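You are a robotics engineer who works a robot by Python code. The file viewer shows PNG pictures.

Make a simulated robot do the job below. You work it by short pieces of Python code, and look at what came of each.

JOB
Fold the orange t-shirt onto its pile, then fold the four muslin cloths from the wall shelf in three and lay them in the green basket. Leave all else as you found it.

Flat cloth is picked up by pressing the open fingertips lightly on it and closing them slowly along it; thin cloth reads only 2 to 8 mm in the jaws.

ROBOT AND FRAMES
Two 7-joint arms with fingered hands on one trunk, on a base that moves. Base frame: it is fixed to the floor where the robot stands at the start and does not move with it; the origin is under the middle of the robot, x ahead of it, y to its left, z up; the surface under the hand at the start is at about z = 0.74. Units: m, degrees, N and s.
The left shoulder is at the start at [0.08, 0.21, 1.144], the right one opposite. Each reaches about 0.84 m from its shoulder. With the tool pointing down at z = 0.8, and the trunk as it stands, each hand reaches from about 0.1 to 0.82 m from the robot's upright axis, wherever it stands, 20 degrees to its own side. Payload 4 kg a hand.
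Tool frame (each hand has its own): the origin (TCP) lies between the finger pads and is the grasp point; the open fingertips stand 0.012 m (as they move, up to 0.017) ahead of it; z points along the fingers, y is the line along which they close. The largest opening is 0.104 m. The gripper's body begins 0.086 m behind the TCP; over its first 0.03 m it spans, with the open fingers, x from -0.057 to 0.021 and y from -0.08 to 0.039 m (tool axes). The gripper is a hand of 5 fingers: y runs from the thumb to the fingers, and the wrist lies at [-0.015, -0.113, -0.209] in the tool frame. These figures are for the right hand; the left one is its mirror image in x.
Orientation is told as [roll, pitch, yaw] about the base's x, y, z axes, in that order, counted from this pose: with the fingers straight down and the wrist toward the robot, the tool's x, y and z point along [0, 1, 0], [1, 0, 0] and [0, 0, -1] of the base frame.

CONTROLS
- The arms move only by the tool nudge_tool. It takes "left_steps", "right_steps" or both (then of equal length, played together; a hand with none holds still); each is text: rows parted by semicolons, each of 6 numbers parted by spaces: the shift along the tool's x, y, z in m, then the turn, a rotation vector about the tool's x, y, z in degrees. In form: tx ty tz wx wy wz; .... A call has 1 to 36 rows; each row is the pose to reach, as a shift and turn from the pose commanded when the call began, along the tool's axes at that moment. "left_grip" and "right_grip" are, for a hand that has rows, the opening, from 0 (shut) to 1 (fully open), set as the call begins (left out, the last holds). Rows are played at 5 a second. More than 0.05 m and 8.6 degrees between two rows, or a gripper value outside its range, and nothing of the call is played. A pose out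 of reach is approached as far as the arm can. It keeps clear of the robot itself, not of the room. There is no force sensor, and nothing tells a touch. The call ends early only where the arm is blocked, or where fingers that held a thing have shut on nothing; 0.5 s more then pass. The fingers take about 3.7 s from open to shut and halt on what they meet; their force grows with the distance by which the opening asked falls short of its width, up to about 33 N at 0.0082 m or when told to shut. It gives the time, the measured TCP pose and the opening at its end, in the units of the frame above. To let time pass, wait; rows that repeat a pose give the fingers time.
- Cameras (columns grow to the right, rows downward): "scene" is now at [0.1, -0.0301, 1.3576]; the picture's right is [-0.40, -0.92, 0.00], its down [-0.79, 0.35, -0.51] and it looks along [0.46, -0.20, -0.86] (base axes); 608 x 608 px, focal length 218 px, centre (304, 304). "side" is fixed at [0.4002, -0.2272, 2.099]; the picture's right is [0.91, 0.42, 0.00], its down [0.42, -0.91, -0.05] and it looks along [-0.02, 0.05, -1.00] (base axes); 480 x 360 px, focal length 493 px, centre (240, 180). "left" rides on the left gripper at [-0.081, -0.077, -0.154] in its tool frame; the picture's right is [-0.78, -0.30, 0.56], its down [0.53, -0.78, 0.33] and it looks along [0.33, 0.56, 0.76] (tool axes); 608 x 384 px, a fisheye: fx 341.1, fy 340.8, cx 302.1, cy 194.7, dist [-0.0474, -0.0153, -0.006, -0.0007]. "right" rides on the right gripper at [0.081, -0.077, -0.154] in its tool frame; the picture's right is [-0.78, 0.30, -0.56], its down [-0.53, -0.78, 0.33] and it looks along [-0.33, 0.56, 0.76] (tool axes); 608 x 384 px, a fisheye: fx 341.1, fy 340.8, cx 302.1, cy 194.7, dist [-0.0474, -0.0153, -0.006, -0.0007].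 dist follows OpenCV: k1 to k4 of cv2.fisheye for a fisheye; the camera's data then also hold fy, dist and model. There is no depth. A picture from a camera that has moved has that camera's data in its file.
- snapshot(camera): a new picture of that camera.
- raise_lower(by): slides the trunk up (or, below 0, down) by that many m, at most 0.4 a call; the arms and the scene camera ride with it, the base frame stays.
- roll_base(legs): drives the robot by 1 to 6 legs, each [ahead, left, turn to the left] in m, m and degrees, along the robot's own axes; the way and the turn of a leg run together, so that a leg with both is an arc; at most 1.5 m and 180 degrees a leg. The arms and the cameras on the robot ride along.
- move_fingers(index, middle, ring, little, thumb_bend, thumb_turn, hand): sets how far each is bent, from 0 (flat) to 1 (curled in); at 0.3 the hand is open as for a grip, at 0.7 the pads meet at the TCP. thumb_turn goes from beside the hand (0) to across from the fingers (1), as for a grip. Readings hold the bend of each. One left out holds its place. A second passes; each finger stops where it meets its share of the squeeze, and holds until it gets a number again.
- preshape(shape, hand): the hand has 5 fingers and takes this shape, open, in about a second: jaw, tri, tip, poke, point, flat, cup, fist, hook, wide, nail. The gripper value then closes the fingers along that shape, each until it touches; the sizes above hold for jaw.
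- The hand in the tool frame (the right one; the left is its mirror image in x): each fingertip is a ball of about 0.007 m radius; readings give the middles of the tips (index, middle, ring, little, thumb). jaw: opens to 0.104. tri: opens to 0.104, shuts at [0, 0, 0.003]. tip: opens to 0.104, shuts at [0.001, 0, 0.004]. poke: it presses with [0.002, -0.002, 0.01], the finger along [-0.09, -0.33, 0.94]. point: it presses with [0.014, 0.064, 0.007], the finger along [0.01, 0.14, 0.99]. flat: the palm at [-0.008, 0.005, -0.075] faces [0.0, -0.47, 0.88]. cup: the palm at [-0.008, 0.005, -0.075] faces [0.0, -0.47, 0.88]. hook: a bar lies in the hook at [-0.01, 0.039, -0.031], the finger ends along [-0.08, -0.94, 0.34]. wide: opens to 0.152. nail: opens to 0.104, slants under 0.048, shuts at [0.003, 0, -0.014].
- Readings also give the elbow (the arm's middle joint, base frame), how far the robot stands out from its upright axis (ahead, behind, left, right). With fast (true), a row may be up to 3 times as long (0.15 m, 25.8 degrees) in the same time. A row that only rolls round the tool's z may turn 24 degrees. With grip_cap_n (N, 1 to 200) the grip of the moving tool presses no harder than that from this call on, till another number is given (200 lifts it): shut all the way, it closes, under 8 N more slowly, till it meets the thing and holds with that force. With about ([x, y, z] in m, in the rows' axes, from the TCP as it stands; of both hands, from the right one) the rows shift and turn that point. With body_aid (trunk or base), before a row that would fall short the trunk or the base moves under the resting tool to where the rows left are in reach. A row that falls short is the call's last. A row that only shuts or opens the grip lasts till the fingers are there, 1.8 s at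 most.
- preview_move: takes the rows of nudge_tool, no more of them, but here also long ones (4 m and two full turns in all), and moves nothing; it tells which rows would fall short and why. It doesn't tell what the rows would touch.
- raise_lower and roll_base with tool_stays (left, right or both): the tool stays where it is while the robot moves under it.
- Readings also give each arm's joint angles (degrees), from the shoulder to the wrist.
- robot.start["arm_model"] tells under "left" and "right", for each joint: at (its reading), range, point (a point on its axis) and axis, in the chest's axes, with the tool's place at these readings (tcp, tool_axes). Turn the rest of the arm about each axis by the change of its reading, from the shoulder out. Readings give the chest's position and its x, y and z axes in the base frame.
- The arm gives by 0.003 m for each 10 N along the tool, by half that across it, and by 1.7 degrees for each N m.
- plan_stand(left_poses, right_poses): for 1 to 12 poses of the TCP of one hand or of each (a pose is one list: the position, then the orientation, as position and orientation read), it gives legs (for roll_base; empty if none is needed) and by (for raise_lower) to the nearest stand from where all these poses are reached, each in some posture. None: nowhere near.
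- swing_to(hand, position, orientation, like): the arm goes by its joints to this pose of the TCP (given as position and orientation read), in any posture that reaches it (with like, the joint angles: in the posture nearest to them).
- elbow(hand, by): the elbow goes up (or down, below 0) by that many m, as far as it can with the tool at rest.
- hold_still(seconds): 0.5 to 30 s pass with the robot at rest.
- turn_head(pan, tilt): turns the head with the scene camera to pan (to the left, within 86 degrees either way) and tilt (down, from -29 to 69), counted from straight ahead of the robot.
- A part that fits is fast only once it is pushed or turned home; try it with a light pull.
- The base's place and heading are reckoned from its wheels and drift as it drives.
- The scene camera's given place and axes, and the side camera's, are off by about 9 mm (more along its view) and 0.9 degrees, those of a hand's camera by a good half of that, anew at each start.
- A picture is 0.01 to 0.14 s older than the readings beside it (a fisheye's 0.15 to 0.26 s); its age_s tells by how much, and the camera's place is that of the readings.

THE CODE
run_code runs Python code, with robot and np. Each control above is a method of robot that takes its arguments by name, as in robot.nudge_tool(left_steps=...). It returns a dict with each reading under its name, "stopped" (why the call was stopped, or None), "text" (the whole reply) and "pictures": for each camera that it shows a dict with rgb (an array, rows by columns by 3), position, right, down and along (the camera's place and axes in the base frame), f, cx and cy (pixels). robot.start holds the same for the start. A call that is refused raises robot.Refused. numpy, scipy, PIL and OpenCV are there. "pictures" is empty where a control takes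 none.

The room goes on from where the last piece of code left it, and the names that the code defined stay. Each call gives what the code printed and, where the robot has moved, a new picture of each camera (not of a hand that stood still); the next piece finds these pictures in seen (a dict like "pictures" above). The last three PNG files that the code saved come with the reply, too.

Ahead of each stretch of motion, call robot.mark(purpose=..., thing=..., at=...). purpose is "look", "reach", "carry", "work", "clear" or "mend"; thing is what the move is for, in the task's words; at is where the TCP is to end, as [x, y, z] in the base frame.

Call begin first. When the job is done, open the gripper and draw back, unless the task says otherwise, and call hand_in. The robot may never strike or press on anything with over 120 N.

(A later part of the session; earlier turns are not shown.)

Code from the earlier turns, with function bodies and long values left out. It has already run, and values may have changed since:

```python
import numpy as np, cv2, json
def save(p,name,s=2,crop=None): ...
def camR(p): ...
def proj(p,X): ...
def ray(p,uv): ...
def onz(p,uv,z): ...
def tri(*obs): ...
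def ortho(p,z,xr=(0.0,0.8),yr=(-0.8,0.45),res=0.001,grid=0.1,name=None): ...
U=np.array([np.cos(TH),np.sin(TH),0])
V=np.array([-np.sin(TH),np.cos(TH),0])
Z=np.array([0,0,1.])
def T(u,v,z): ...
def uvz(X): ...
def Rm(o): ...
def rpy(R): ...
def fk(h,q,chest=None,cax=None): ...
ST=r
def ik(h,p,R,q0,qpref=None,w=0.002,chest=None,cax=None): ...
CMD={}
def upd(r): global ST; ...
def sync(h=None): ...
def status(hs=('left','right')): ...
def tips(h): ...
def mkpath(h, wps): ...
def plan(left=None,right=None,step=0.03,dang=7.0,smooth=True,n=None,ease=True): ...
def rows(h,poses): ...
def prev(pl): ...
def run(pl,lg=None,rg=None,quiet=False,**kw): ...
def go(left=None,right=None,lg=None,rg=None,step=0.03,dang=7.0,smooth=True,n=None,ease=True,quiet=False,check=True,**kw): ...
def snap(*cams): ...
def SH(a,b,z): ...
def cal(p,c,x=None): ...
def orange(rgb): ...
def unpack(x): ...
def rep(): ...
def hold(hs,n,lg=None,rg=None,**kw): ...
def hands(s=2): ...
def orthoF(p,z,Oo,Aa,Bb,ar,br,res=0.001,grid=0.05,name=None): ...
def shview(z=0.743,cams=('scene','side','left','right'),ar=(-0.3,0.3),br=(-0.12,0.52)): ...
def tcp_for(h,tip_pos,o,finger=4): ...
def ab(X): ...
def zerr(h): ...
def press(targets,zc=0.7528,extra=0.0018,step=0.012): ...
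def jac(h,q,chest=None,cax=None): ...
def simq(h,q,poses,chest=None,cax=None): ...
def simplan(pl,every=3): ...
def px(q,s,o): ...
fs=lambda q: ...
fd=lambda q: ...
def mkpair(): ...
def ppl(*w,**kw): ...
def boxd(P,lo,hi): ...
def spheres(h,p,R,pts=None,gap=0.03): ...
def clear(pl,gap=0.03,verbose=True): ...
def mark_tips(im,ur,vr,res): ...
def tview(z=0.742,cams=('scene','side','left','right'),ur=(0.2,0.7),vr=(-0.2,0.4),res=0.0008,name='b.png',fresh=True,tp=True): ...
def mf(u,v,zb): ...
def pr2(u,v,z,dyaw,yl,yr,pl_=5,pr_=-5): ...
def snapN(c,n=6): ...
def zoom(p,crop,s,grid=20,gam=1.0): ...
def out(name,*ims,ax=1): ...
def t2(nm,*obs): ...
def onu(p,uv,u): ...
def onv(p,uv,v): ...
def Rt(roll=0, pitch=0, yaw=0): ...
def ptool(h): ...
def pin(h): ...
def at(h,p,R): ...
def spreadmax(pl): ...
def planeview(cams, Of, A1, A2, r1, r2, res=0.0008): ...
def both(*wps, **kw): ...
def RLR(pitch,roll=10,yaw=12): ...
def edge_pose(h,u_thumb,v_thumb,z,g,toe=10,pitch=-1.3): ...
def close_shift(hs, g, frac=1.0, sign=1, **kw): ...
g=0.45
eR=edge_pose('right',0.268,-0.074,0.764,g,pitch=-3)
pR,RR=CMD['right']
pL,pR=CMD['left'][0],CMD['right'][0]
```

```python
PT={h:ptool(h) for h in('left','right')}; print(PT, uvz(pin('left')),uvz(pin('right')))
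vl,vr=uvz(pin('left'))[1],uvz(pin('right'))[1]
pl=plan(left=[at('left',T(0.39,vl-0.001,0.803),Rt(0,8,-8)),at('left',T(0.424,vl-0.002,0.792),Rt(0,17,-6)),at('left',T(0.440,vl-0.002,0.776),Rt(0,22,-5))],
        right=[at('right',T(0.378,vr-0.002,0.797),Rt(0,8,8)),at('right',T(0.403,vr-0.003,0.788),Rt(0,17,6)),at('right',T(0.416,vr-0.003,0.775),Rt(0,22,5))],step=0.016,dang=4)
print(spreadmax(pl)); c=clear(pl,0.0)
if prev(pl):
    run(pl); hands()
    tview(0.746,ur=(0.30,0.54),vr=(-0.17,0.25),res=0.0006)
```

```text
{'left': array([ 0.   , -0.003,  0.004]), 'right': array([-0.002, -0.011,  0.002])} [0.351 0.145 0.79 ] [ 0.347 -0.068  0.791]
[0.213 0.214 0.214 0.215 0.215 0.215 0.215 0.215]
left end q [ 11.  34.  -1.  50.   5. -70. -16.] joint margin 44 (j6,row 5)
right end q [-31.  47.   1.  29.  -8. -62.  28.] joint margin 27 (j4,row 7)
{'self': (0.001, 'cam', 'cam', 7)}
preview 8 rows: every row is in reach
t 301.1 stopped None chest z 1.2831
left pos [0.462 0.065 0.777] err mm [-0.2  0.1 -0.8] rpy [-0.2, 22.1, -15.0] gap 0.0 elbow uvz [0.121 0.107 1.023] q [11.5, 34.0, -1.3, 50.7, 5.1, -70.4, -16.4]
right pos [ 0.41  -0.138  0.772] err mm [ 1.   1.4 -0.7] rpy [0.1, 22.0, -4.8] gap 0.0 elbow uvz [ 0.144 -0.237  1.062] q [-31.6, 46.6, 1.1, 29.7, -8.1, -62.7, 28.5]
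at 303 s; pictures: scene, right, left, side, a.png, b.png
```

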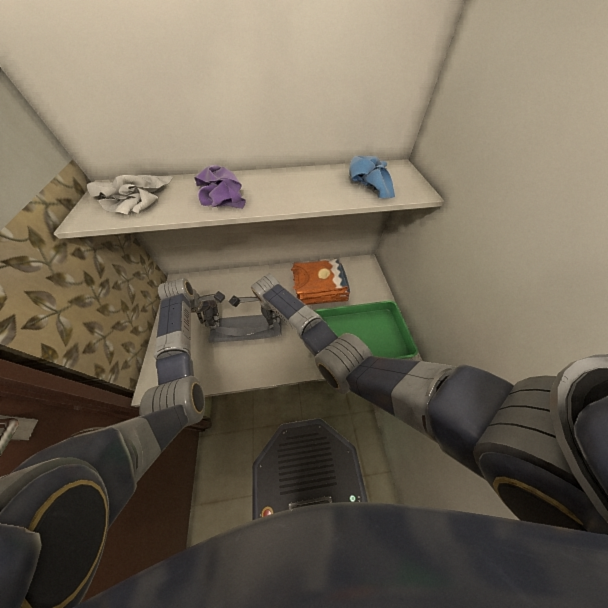

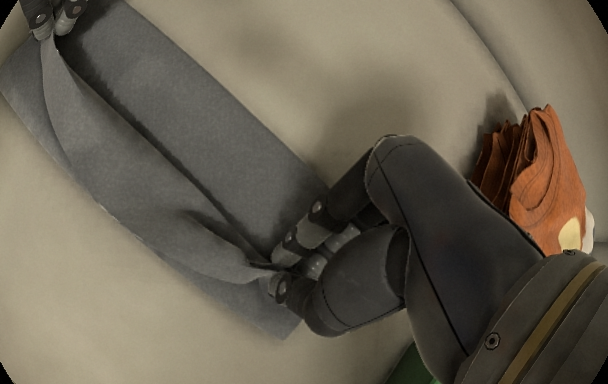

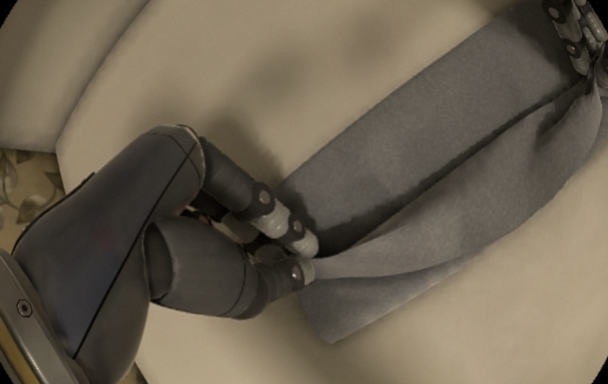

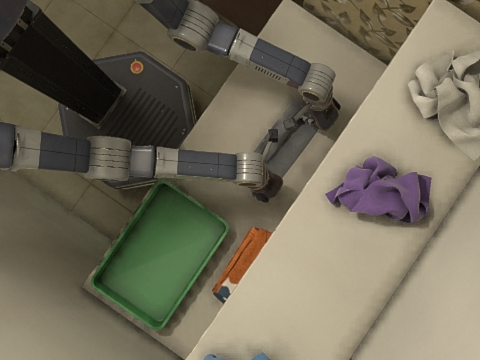

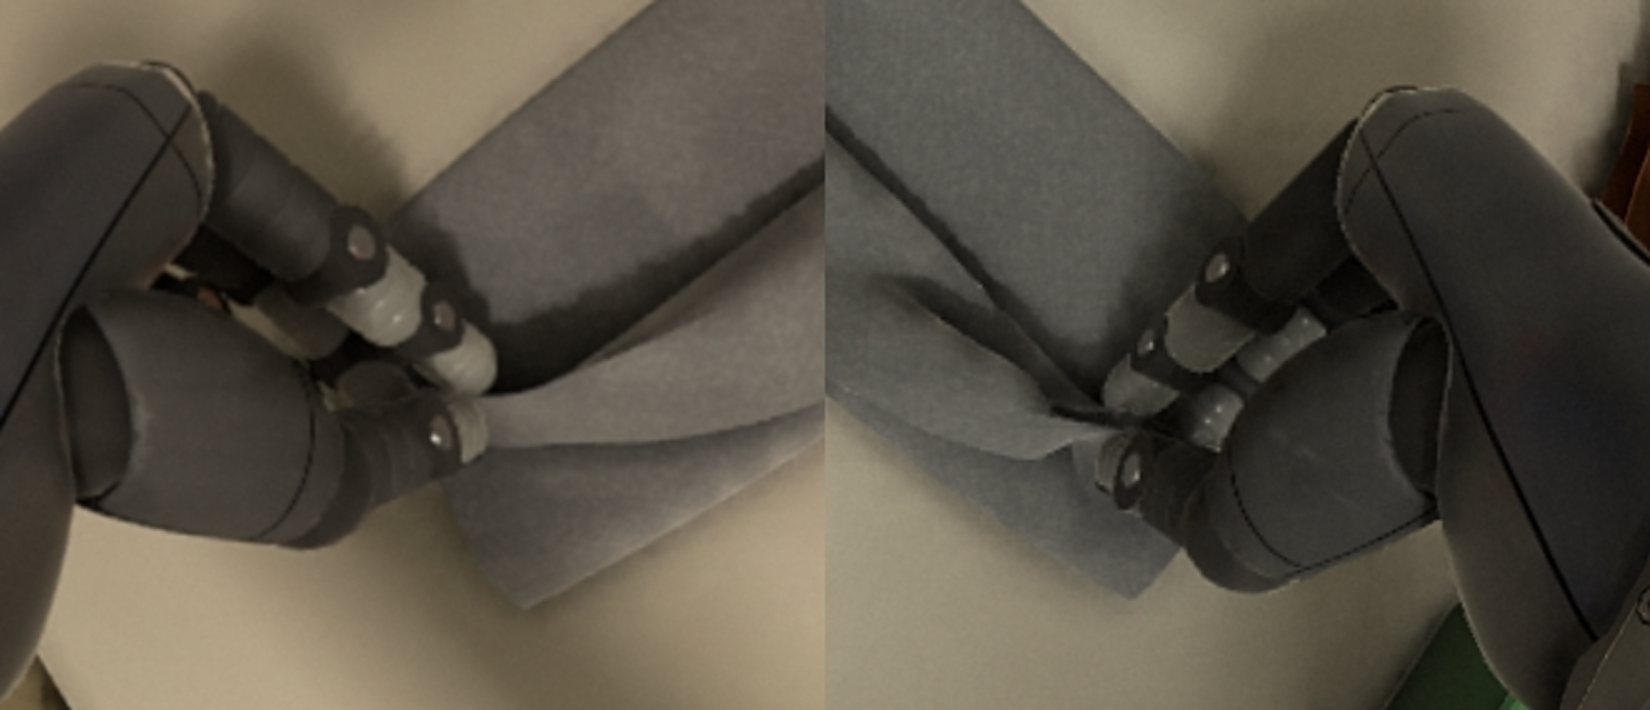

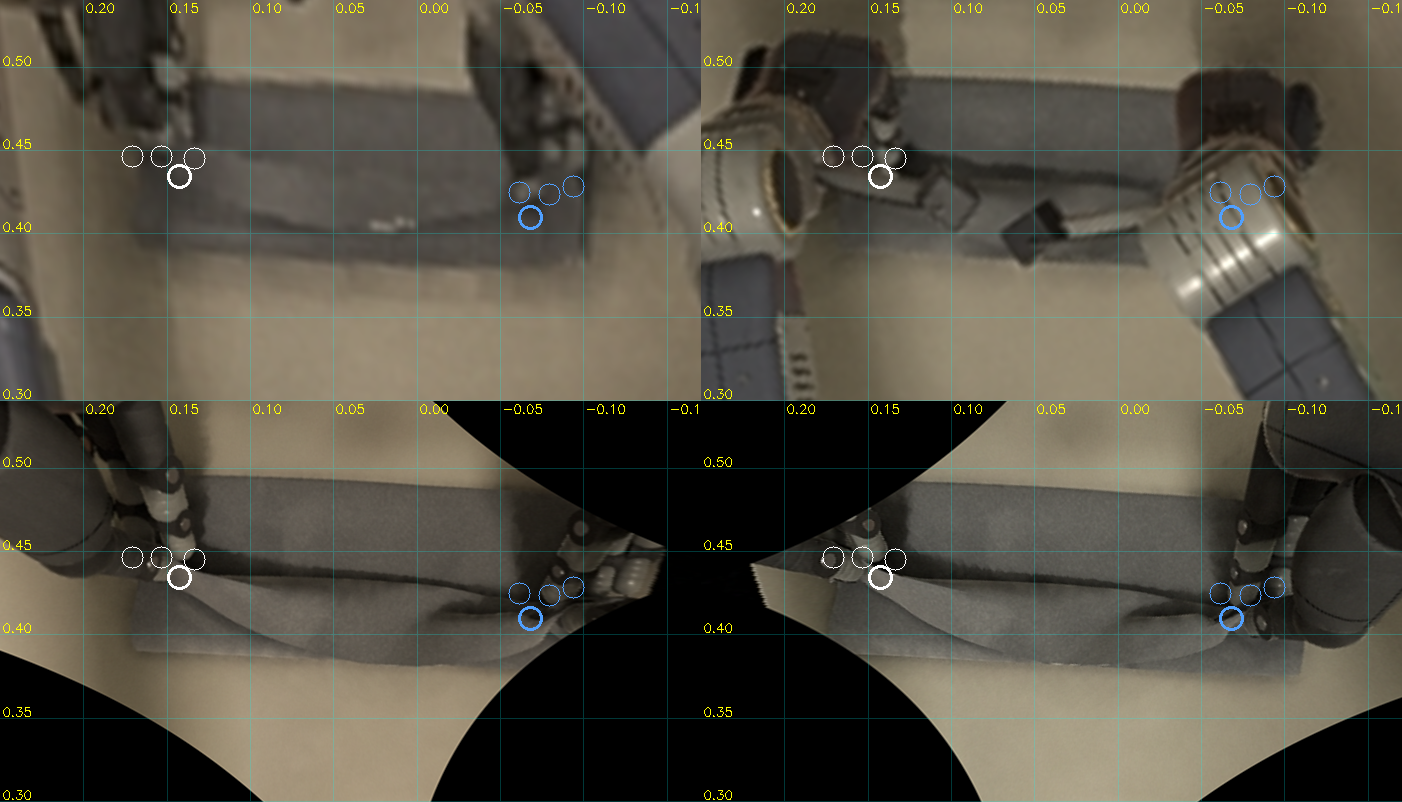

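```python
robot.mark(purpose='clear',thing='grey muslin cloth',at=list(T(0.47,0.143,0.80)))
pL,pR=CMD['left'][0],CMD['right'][0]
go(left=[(pL+0.016*U+0.001*Z+0.002*V,Rt(0,12,-7))],right=[(pR+0.011*U+0.003*Z,Rt(0,12,7))],lg=0.34,rg=0.34,n=6,ease=False,check=False)
for h in('left','right'): print(h,ST[h+'_finger_gap'],uvz(tips(h)).round(4).tolist())
hands()
tview(0.746,ur=(0.30,0.54),vr=(-0.17,0.25),res=0.0006)
```

```text
t 304.5 stopped None chest z 1.2831
left pos [0.478 0.065 0.779] err mm [ 0.1  0.8 -0.2] rpy [-0.4, 12.1, -17.1] gap 0.0346 elbow uvz [0.1   0.105 1.012] q [12.8, 29.5, -0.1, 56.1, 9.7, -62.3, -22.4]
right pos [ 0.42  -0.141  0.775] err mm [ 0.8  0.3 -1.1] rpy [0.0, 11.8, -2.8] gap 0.0331 elbow uvz [ 0.117 -0.253  1.037] q [-32.0, 38.9, -1.2, 41.1, -11.9, -57.4, 30.3]
left 0.0346 [[0.4826, 0.1354, 0.7699], [0.4856, 0.1519, 0.7699], [0.4884, 0.1694, 0.7735], [0.4941, 0.1831, 0.7844], [0.4348, 0.1491, 0.7811]]
right 0.0331 [[0.4606, -0.0587, 0.7655], [0.4634, -0.0763, 0.7658], [0.4658, -0.093, 0.769], [0.4721, -0.1065, 0.7813], [0.4123, -0.071, 0.7773]]
at 304 s; pictures: scene, right, left, side, a.png, b.png
```

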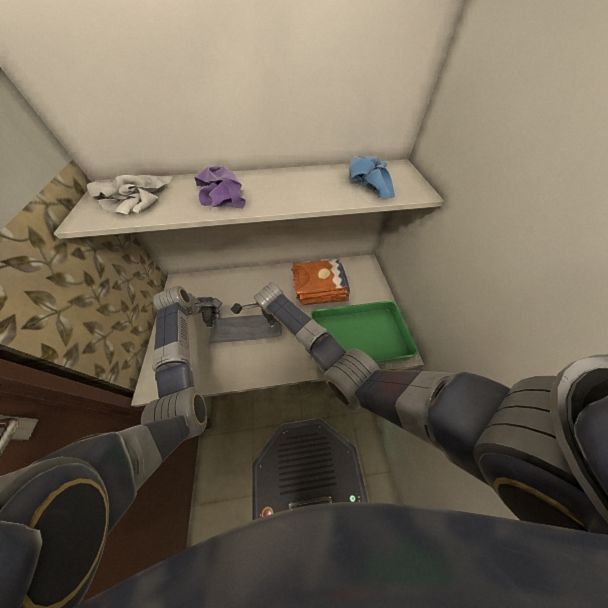

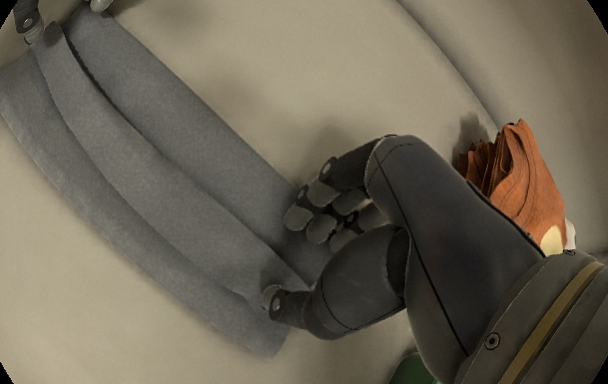

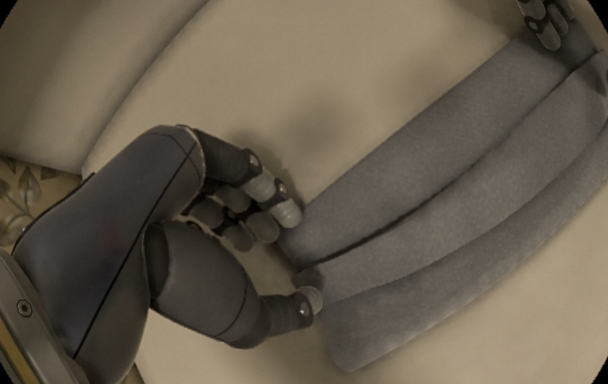

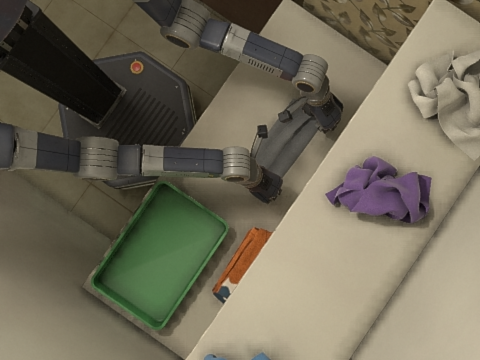

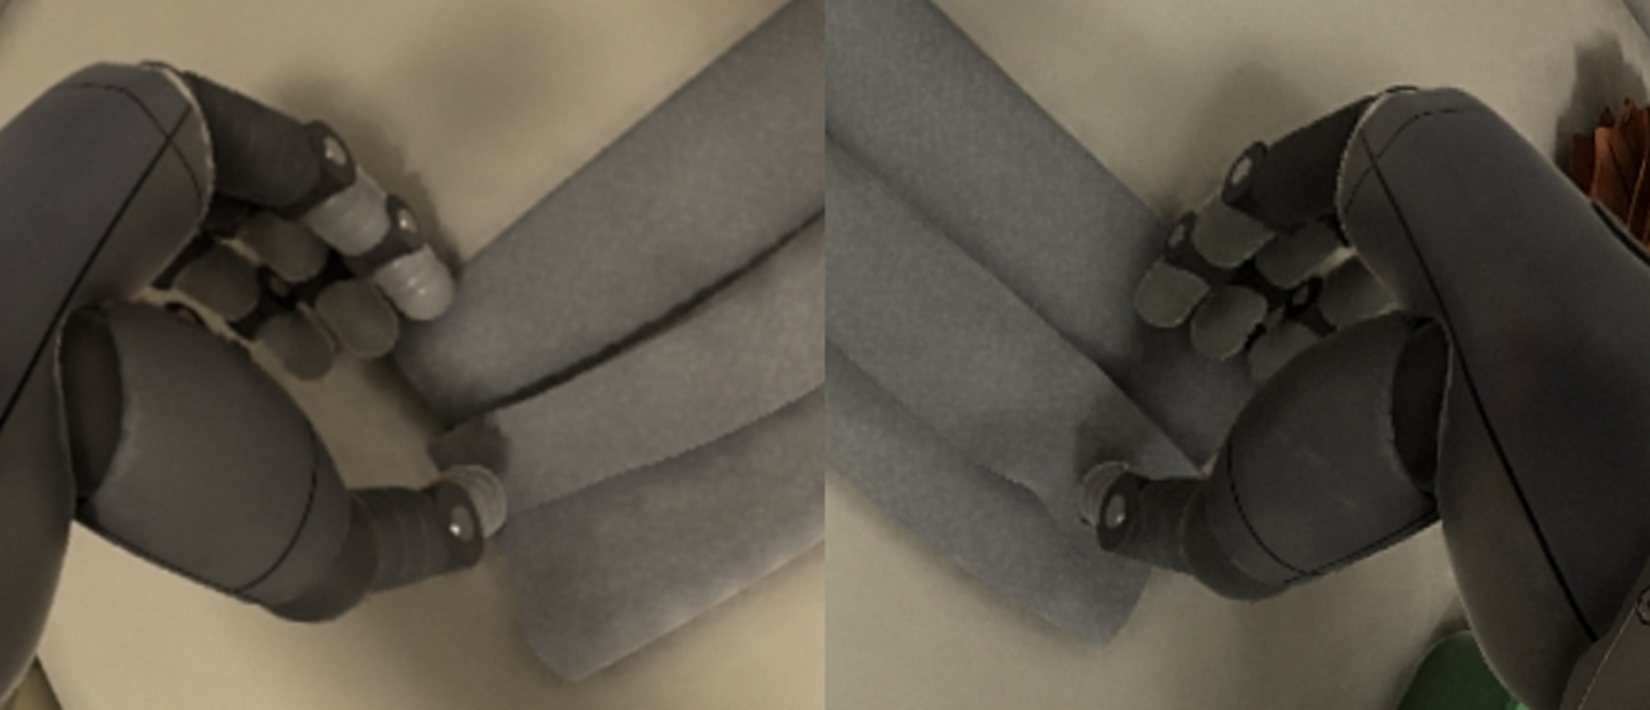

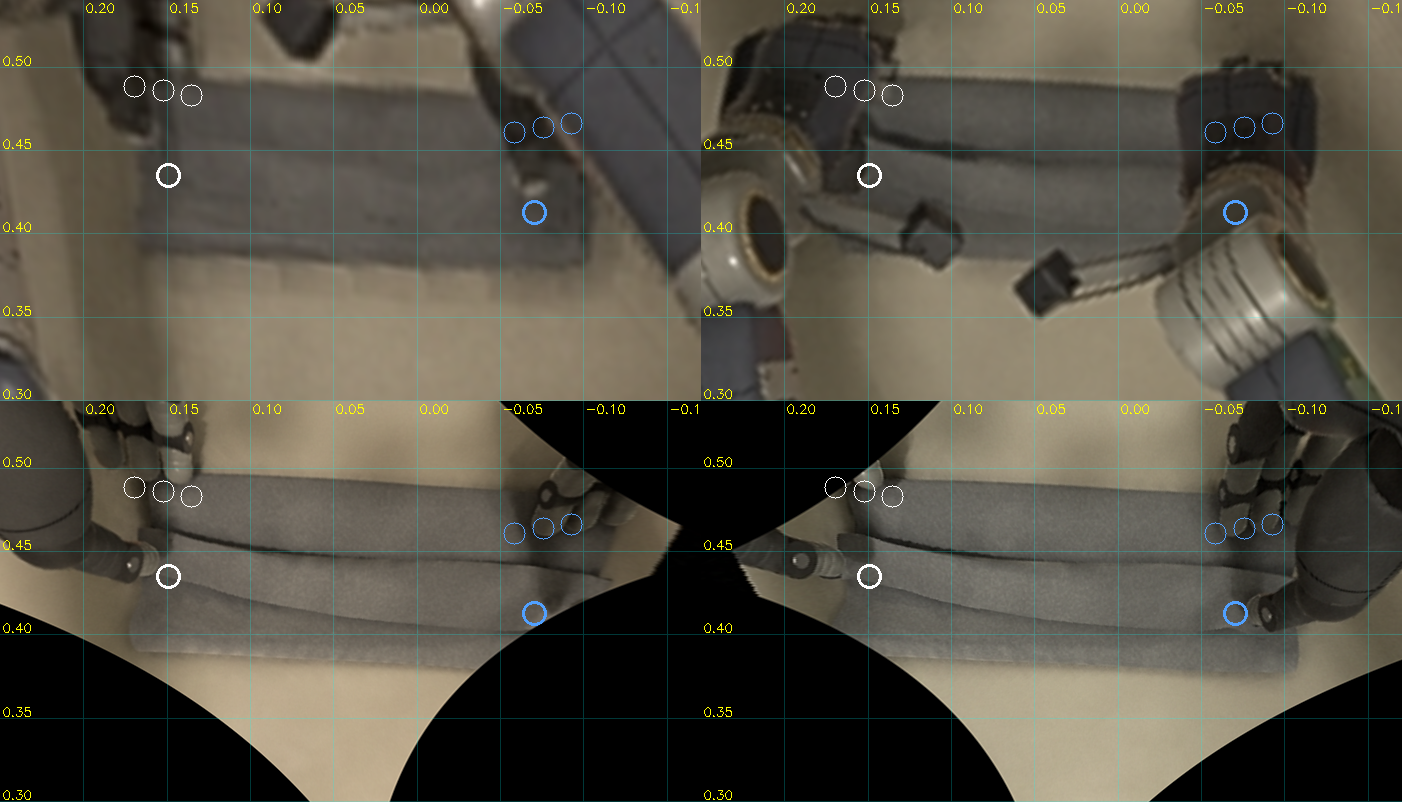

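```python
pL,pR=CMD['left'][0],CMD['right'][0]
go(left=[(pL+0.002*U+0.002*Z,Rt(0,6,-8))],right=[(pR+0.002*U+0.003*Z,Rt(0,6,8))],lg=0.75,rg=0.75,n=7,ease=False,check=False)
for h in('left','right'): print(h,ST[h+'_finger_gap'],uvz(tips(h)).round(4).tolist())
hands()
tview(0.746,ur=(0.30,0.54),vr=(-0.17,0.25),res=0.0006)
```

```text
t 306.2 stopped None chest z 1.2831
left pos [0.48  0.064 0.781] err mm [-0.4 -0.   0.2] rpy [-0.4, 6.2, -17.9] gap 0.0779 elbow uvz [0.08  0.102 1.004] q [13.4, 25.4, 0.5, 60.8, 13.1, -57.8, -26.0]
right pos [ 0.423 -0.14   0.779] err mm [ 0.9  1.5 -0.5] rpy [0.1, 5.9, -2.0] gap 0.0774 elbow uvz [ 0.101 -0.263  1.024] q [-32.4, 34.4, -2.3, 47.1, -15.0, -54.0, 32.6]
left 0.0779 [[0.5055, 0.132, 0.7735], [0.5085, 0.1487, 0.7724], [0.5115, 0.1658, 0.7758], [0.5131, 0.1793, 0.7892], [0.4153, 0.1508, 0.7829]]
right 0.0774 [[0.4841, -0.0551, 0.77], [0.4873, -0.072, 0.7696], [0.4895, -0.0877, 0.7734], [0.4915, -0.1023, 0.7869], [0.3939, -0.0737, 0.7808]]
at 306 s; pictures: scene, right, left, side, a.png, b.png
```

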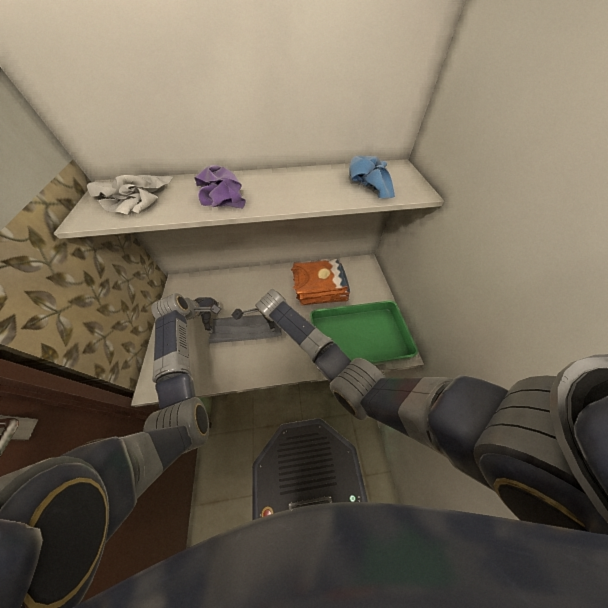

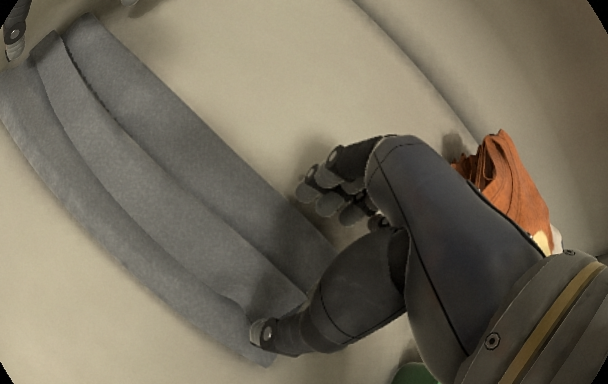

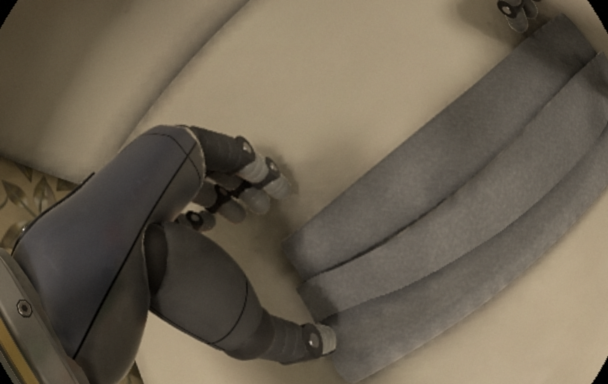

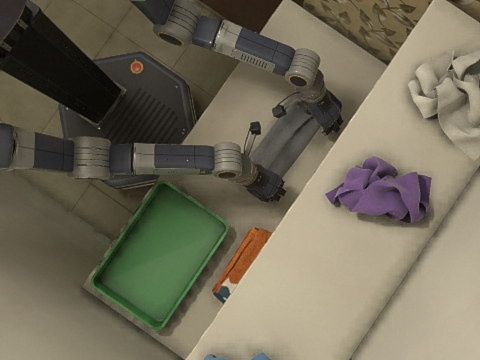

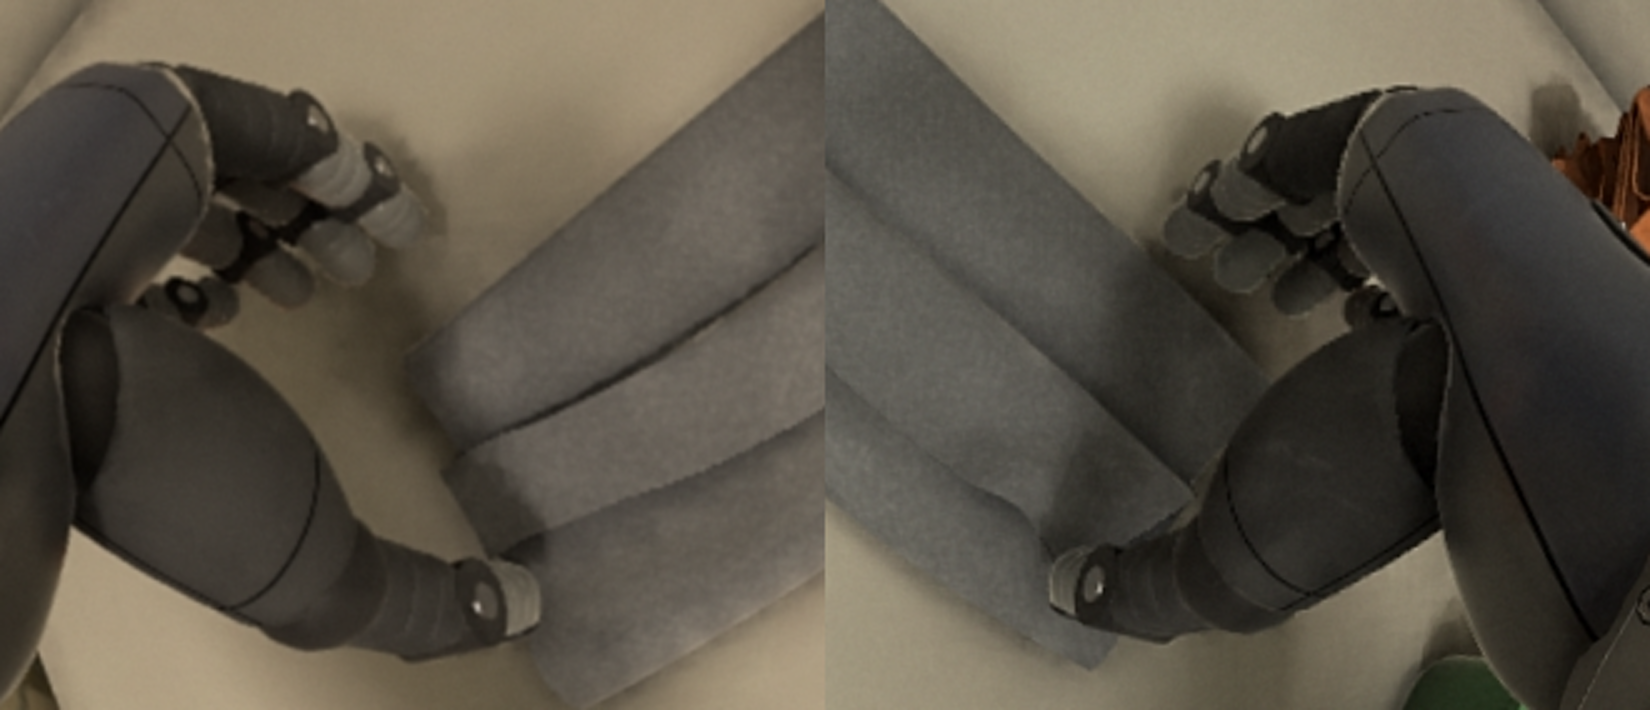

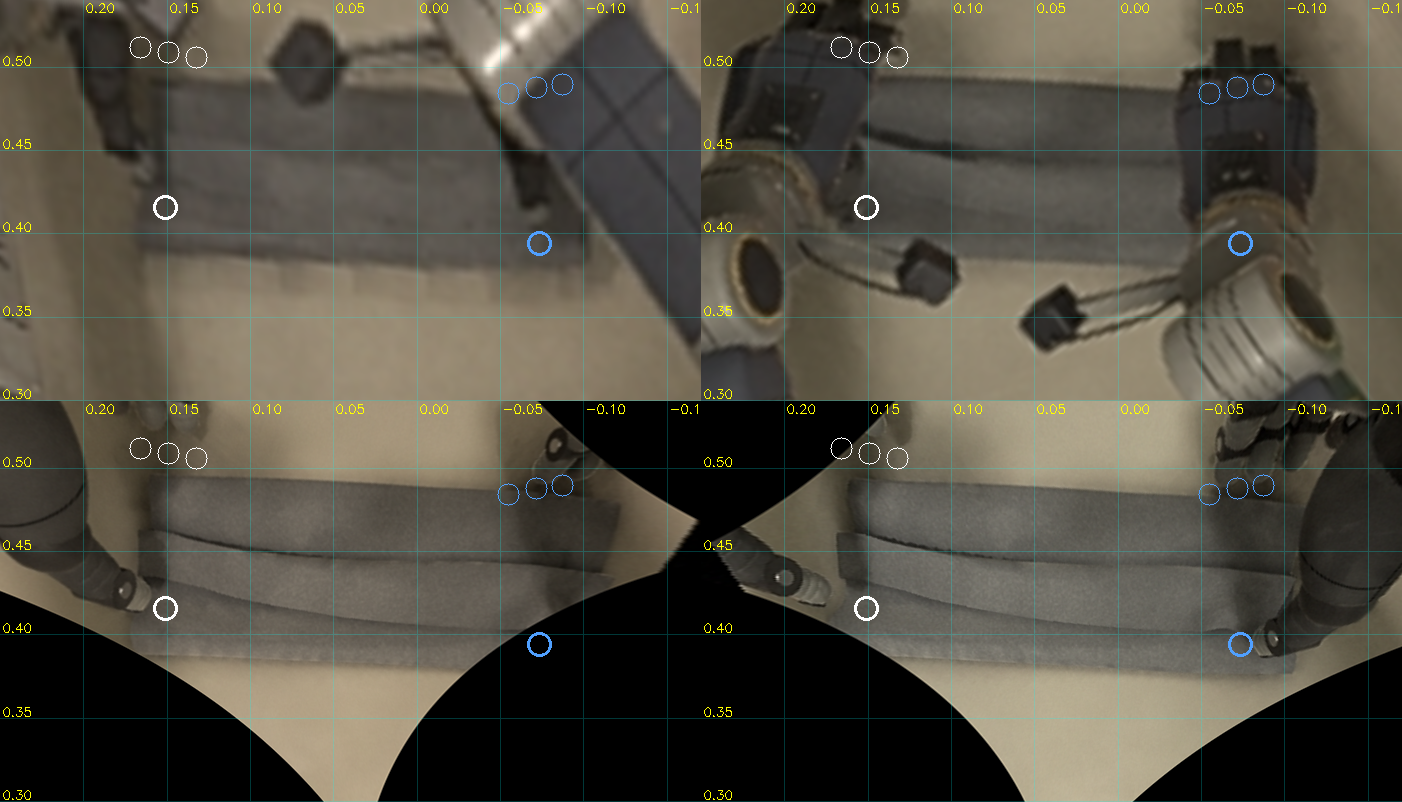

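```python
L=snapN('left',3); R=snapN('right',3); Lc,Rc=cal(L,'left'),cal(R,'right')
def enh(im,lo=1,hi=99):
    a,b=np.percentile(im,[lo,hi]); return np.clip((im.astype(float)-a)/(b-a)*255,0,255).astype(np.uint8)
out('a.png',enh(zoom(R,(0,0,130,130),6)),enh(zoom(L,(265,220,415,384),5)))
out('b.png',enh(zoom(L,(500,0,608,160),5)),enh(zoom(R,(190,230,350,384),5)))
```

```text
at 306 s; pictures: a.png, b.png
```

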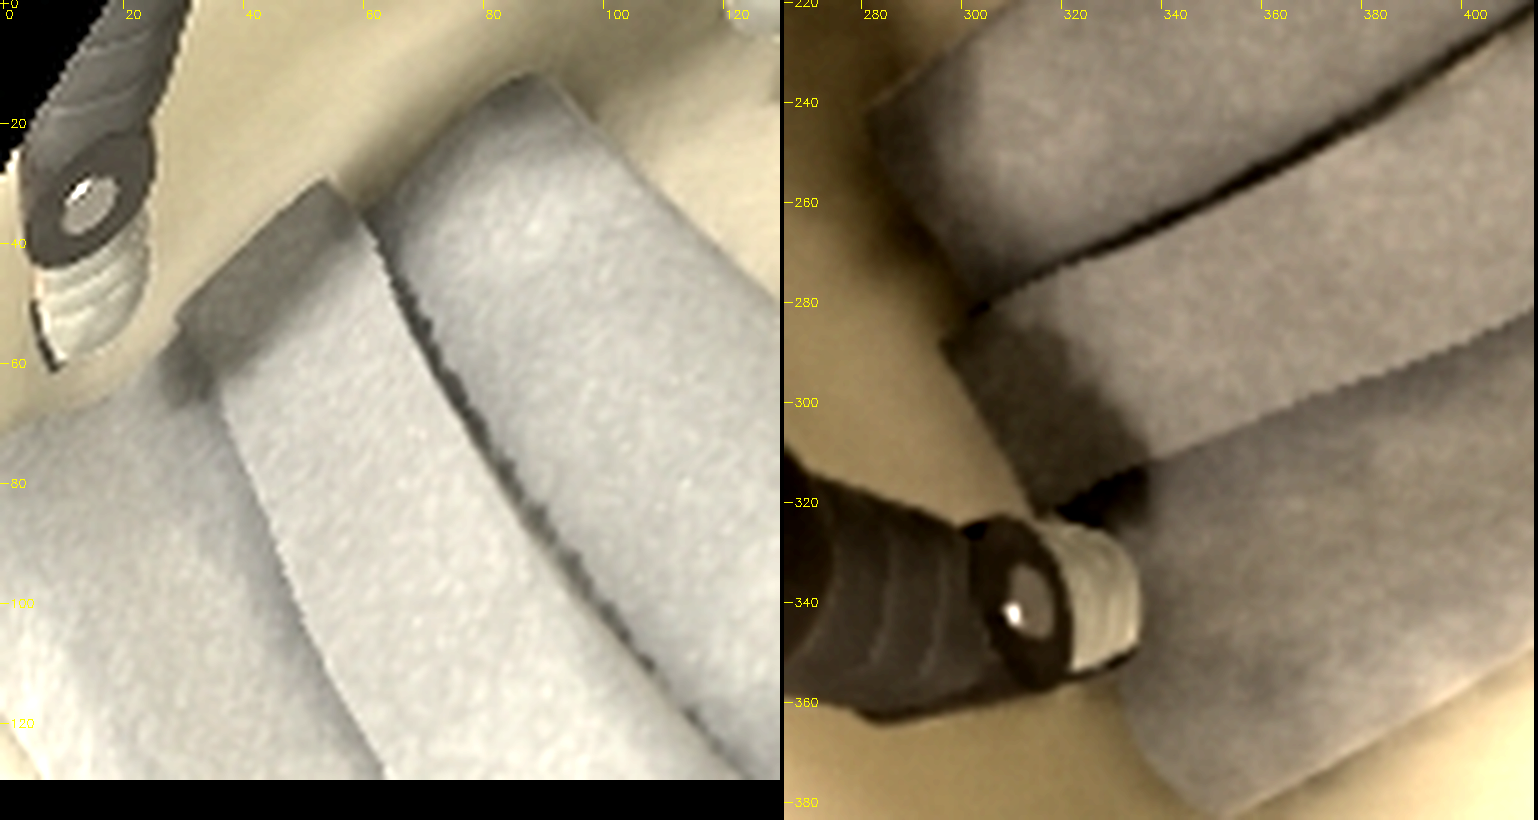

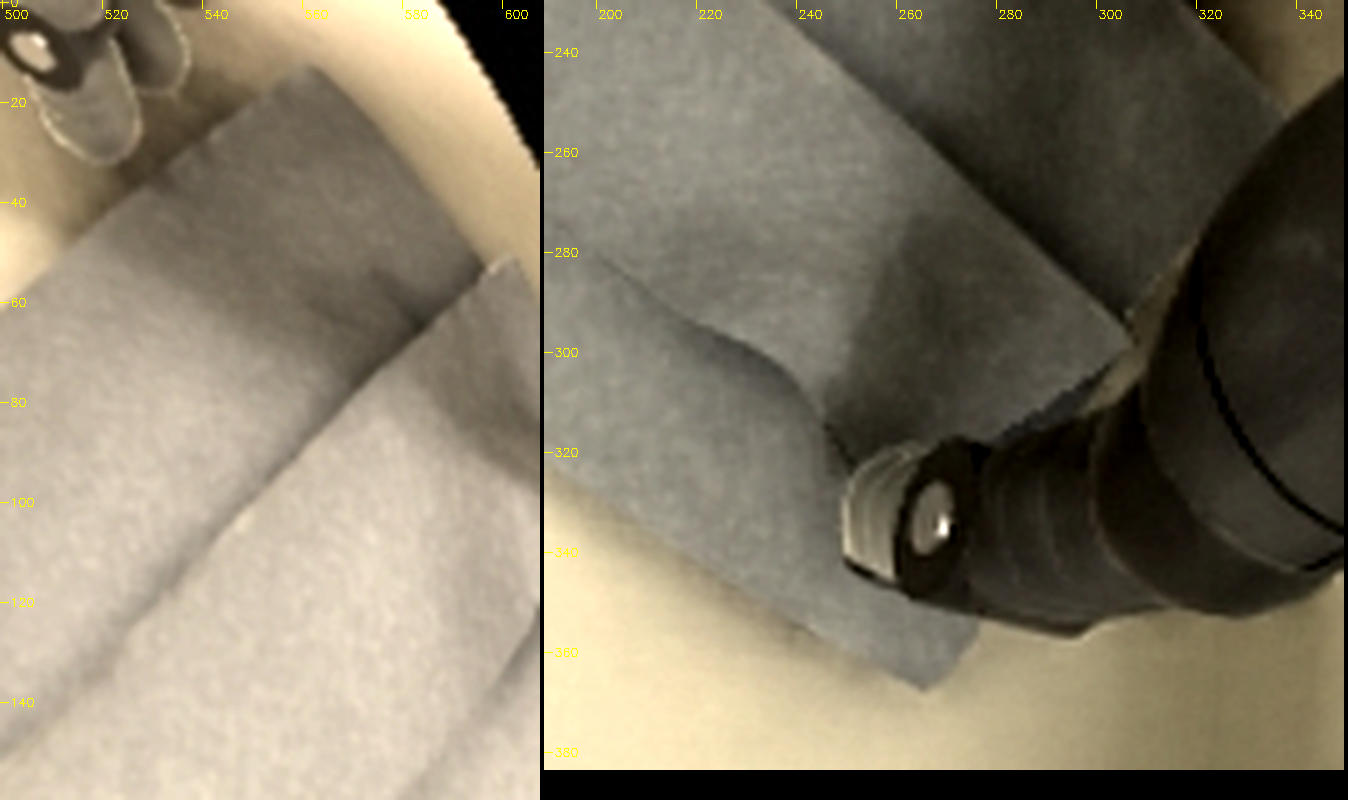

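```python
t2('rim corner L',(Lc,(314.5,323)),(Rc,(28.3,52.5)))
t2('rim fold L',(Lc,(296,288)),(Rc,(53.5,29.3)))
t2('far fold L',(Lc,(281,244)),(Rc,(88,11.5)))
t2('rim fold R',(Lc,(600,51)),(Rc,(307,299)))
# heights along the rim edge by intersecting the two cameras' edge curves
def curve3(pa,A,pb,B):
    B=np.array(B,float); res=[]
    for a in A:
        zs=np.arange(0.735,0.80,0.0005); X=np.array([onz(pa,a,z) for z in zs]); uv=proj(pb,X)
        d=np.full(len(zs),1e9)
        for p,q in zip(B[:-1],B[1:]):
            t=np.clip(((uv-p)@(q-p))/((q-p)@(q-p)),0,1); d=np.minimum(d,np.linalg.norm(uv-p-t[:,None]*(q-p),axis=1))
        k=d.argmin(); res.append((uvz(X[k]).round(3).tolist(),round(float(d[k]),1)))
    return res
S=snapN('scene',6); Sc=cal(S,'scene')
out('a.png',enh(zoom(S,(200,300,295,350),14,grid=10)))
print(curve3(Lc,[(340,311),(370,299.5),(400,287)],Rc,[(28.3,52.5),(36,66),(43,85),(53,110),(63,129)]))
```

```text
rim corner L [0.436 0.171 0.74 ] [0.8 0.8]
rim fold L [0.46  0.165 0.75 ] [1.1 1.1]
far fold L [0.492 0.159 0.749] [1.2 1.2]
rim fold R [ 0.43  -0.099  0.762] [2.3 2.3]
[([0.435, 0.153, 0.735], 0.9), ([0.43, 0.132, 0.735], 1.5), ([0.425, 0.111, 0.735], 2.6)]
at 306 s; pictures: a.png
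```

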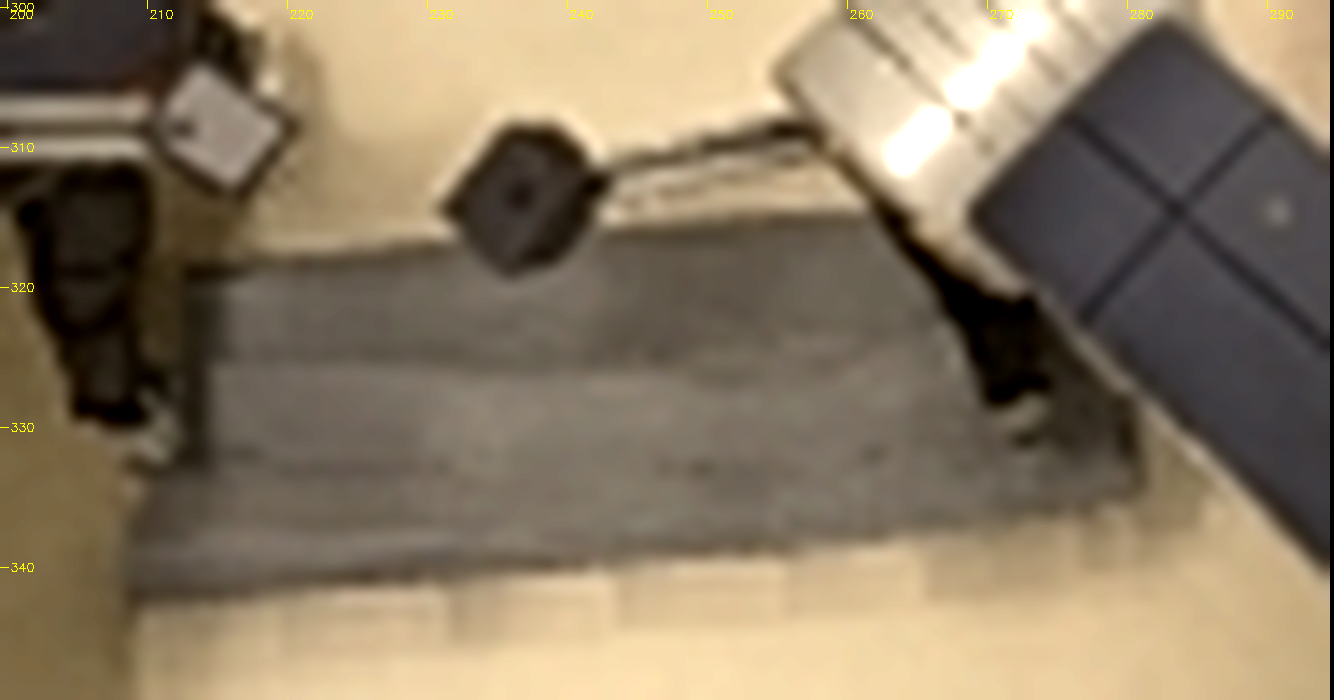

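```python
g=0.6
def thumb_at(h,u,v,z,R,g):
    return (T(u,v,z)-R@np.array([0,-(g*0.104/2+0.0075),0.003]),R)
RL_,RR_=Rt(0,-14,-12),Rt(0,-14,12)
pl=plan(left=[thumb_at('left',0.412,0.137,0.767,RL_,g),thumb_at('left',0.417,0.135,0.7567,RL_,g)],
        right=[thumb_at('right',0.386,-0.064,0.768,RR_,g),thumb_at('right',0.391,-0.063,0.759,RR_,g)],step=0.012)
c=clear(pl,0.06)
if prev(pl):
    robot.mark(purpose='work',thing='grey muslin cloth',at=list(thumb_at('left',0.497,0.133,0.757,RL_,g)[0]))
    run(pl,lg=g,rg=g,quiet=True)
    tL,tR=uvz(tips('left'))[4],uvz(tips('right'))[4]; print(tL,tR)
    pL,pR=CMD['left'][0],CMD['right'][0]; dzL,dzR=0.7565-tL[2],0.7575-tR[2]
    pl=plan(left=[(pL+0.012*U+dzL*Z,None),(pL+0.08*U+dzL*Z-0.002*V,None)],right=[(pR+0.013*U+dzR*Z,None),(pR+0.091*U+dzR*Z-0.002*V,None)],step=0.012)
    c=clear(pl,0.06)
    if prev(pl):
        run(pl); print(uvz(tips('left'))[4],uvz(tips('right'))[4])
    hands(); tview(0.746,ur=(0.33,0.57),vr=(-0.17,0.25),res=0.0006)
```

```text
left end q [ 16.  12.   1.  67.  38. -38. -51.] joint margin 61 (j6,row 0)
right end q [-35.  21.  -6.  56. -36. -35.  51.] joint margin 50 (j4,row 0)
{'self': (0.017, 'cam', 'cam', 0)}
preview 5 rows: every row is in reach
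[0.417 0.136 0.756] [ 0.392 -0.062  0.757]
left end q [ 13.  28.   0.  46.  39. -32. -51.] joint margin 44 (j4,row 8)
right end q [-30.  39.  -5.  30. -36. -25.  50.] joint margin 28 (j4,row 8)
{'self': (0.018, 'cam', 'cam', 8)}
preview 9 rows: every row is in reach
t 310.2 stopped None chest z 1.2831
left pos [0.546 0.034 0.769] err mm [-0.6 -0.  -0.8] rpy [-0.1, -14.0, -21.9] gap 0.0623 elbow uvz [0.09  0.105 1.008] q [13.5, 27.5, 0.5, 46.8, 39.1, -32.5, -51.5]
right pos [ 0.502 -0.143  0.771] err mm [ 0.8  0.9 -0.5] rpy [0.2, -14.3, 1.9] gap 0.0619 elbow uvz [ 0.119 -0.26   1.036] q [-30.1, 38.3, -4.6, 30.8, -37.5, -25.0, 51.2]
[0.497 0.133 0.756] [ 0.483 -0.064  0.758]
at 310 s; pictures: scene, right, left, side, a.png, b.png
```

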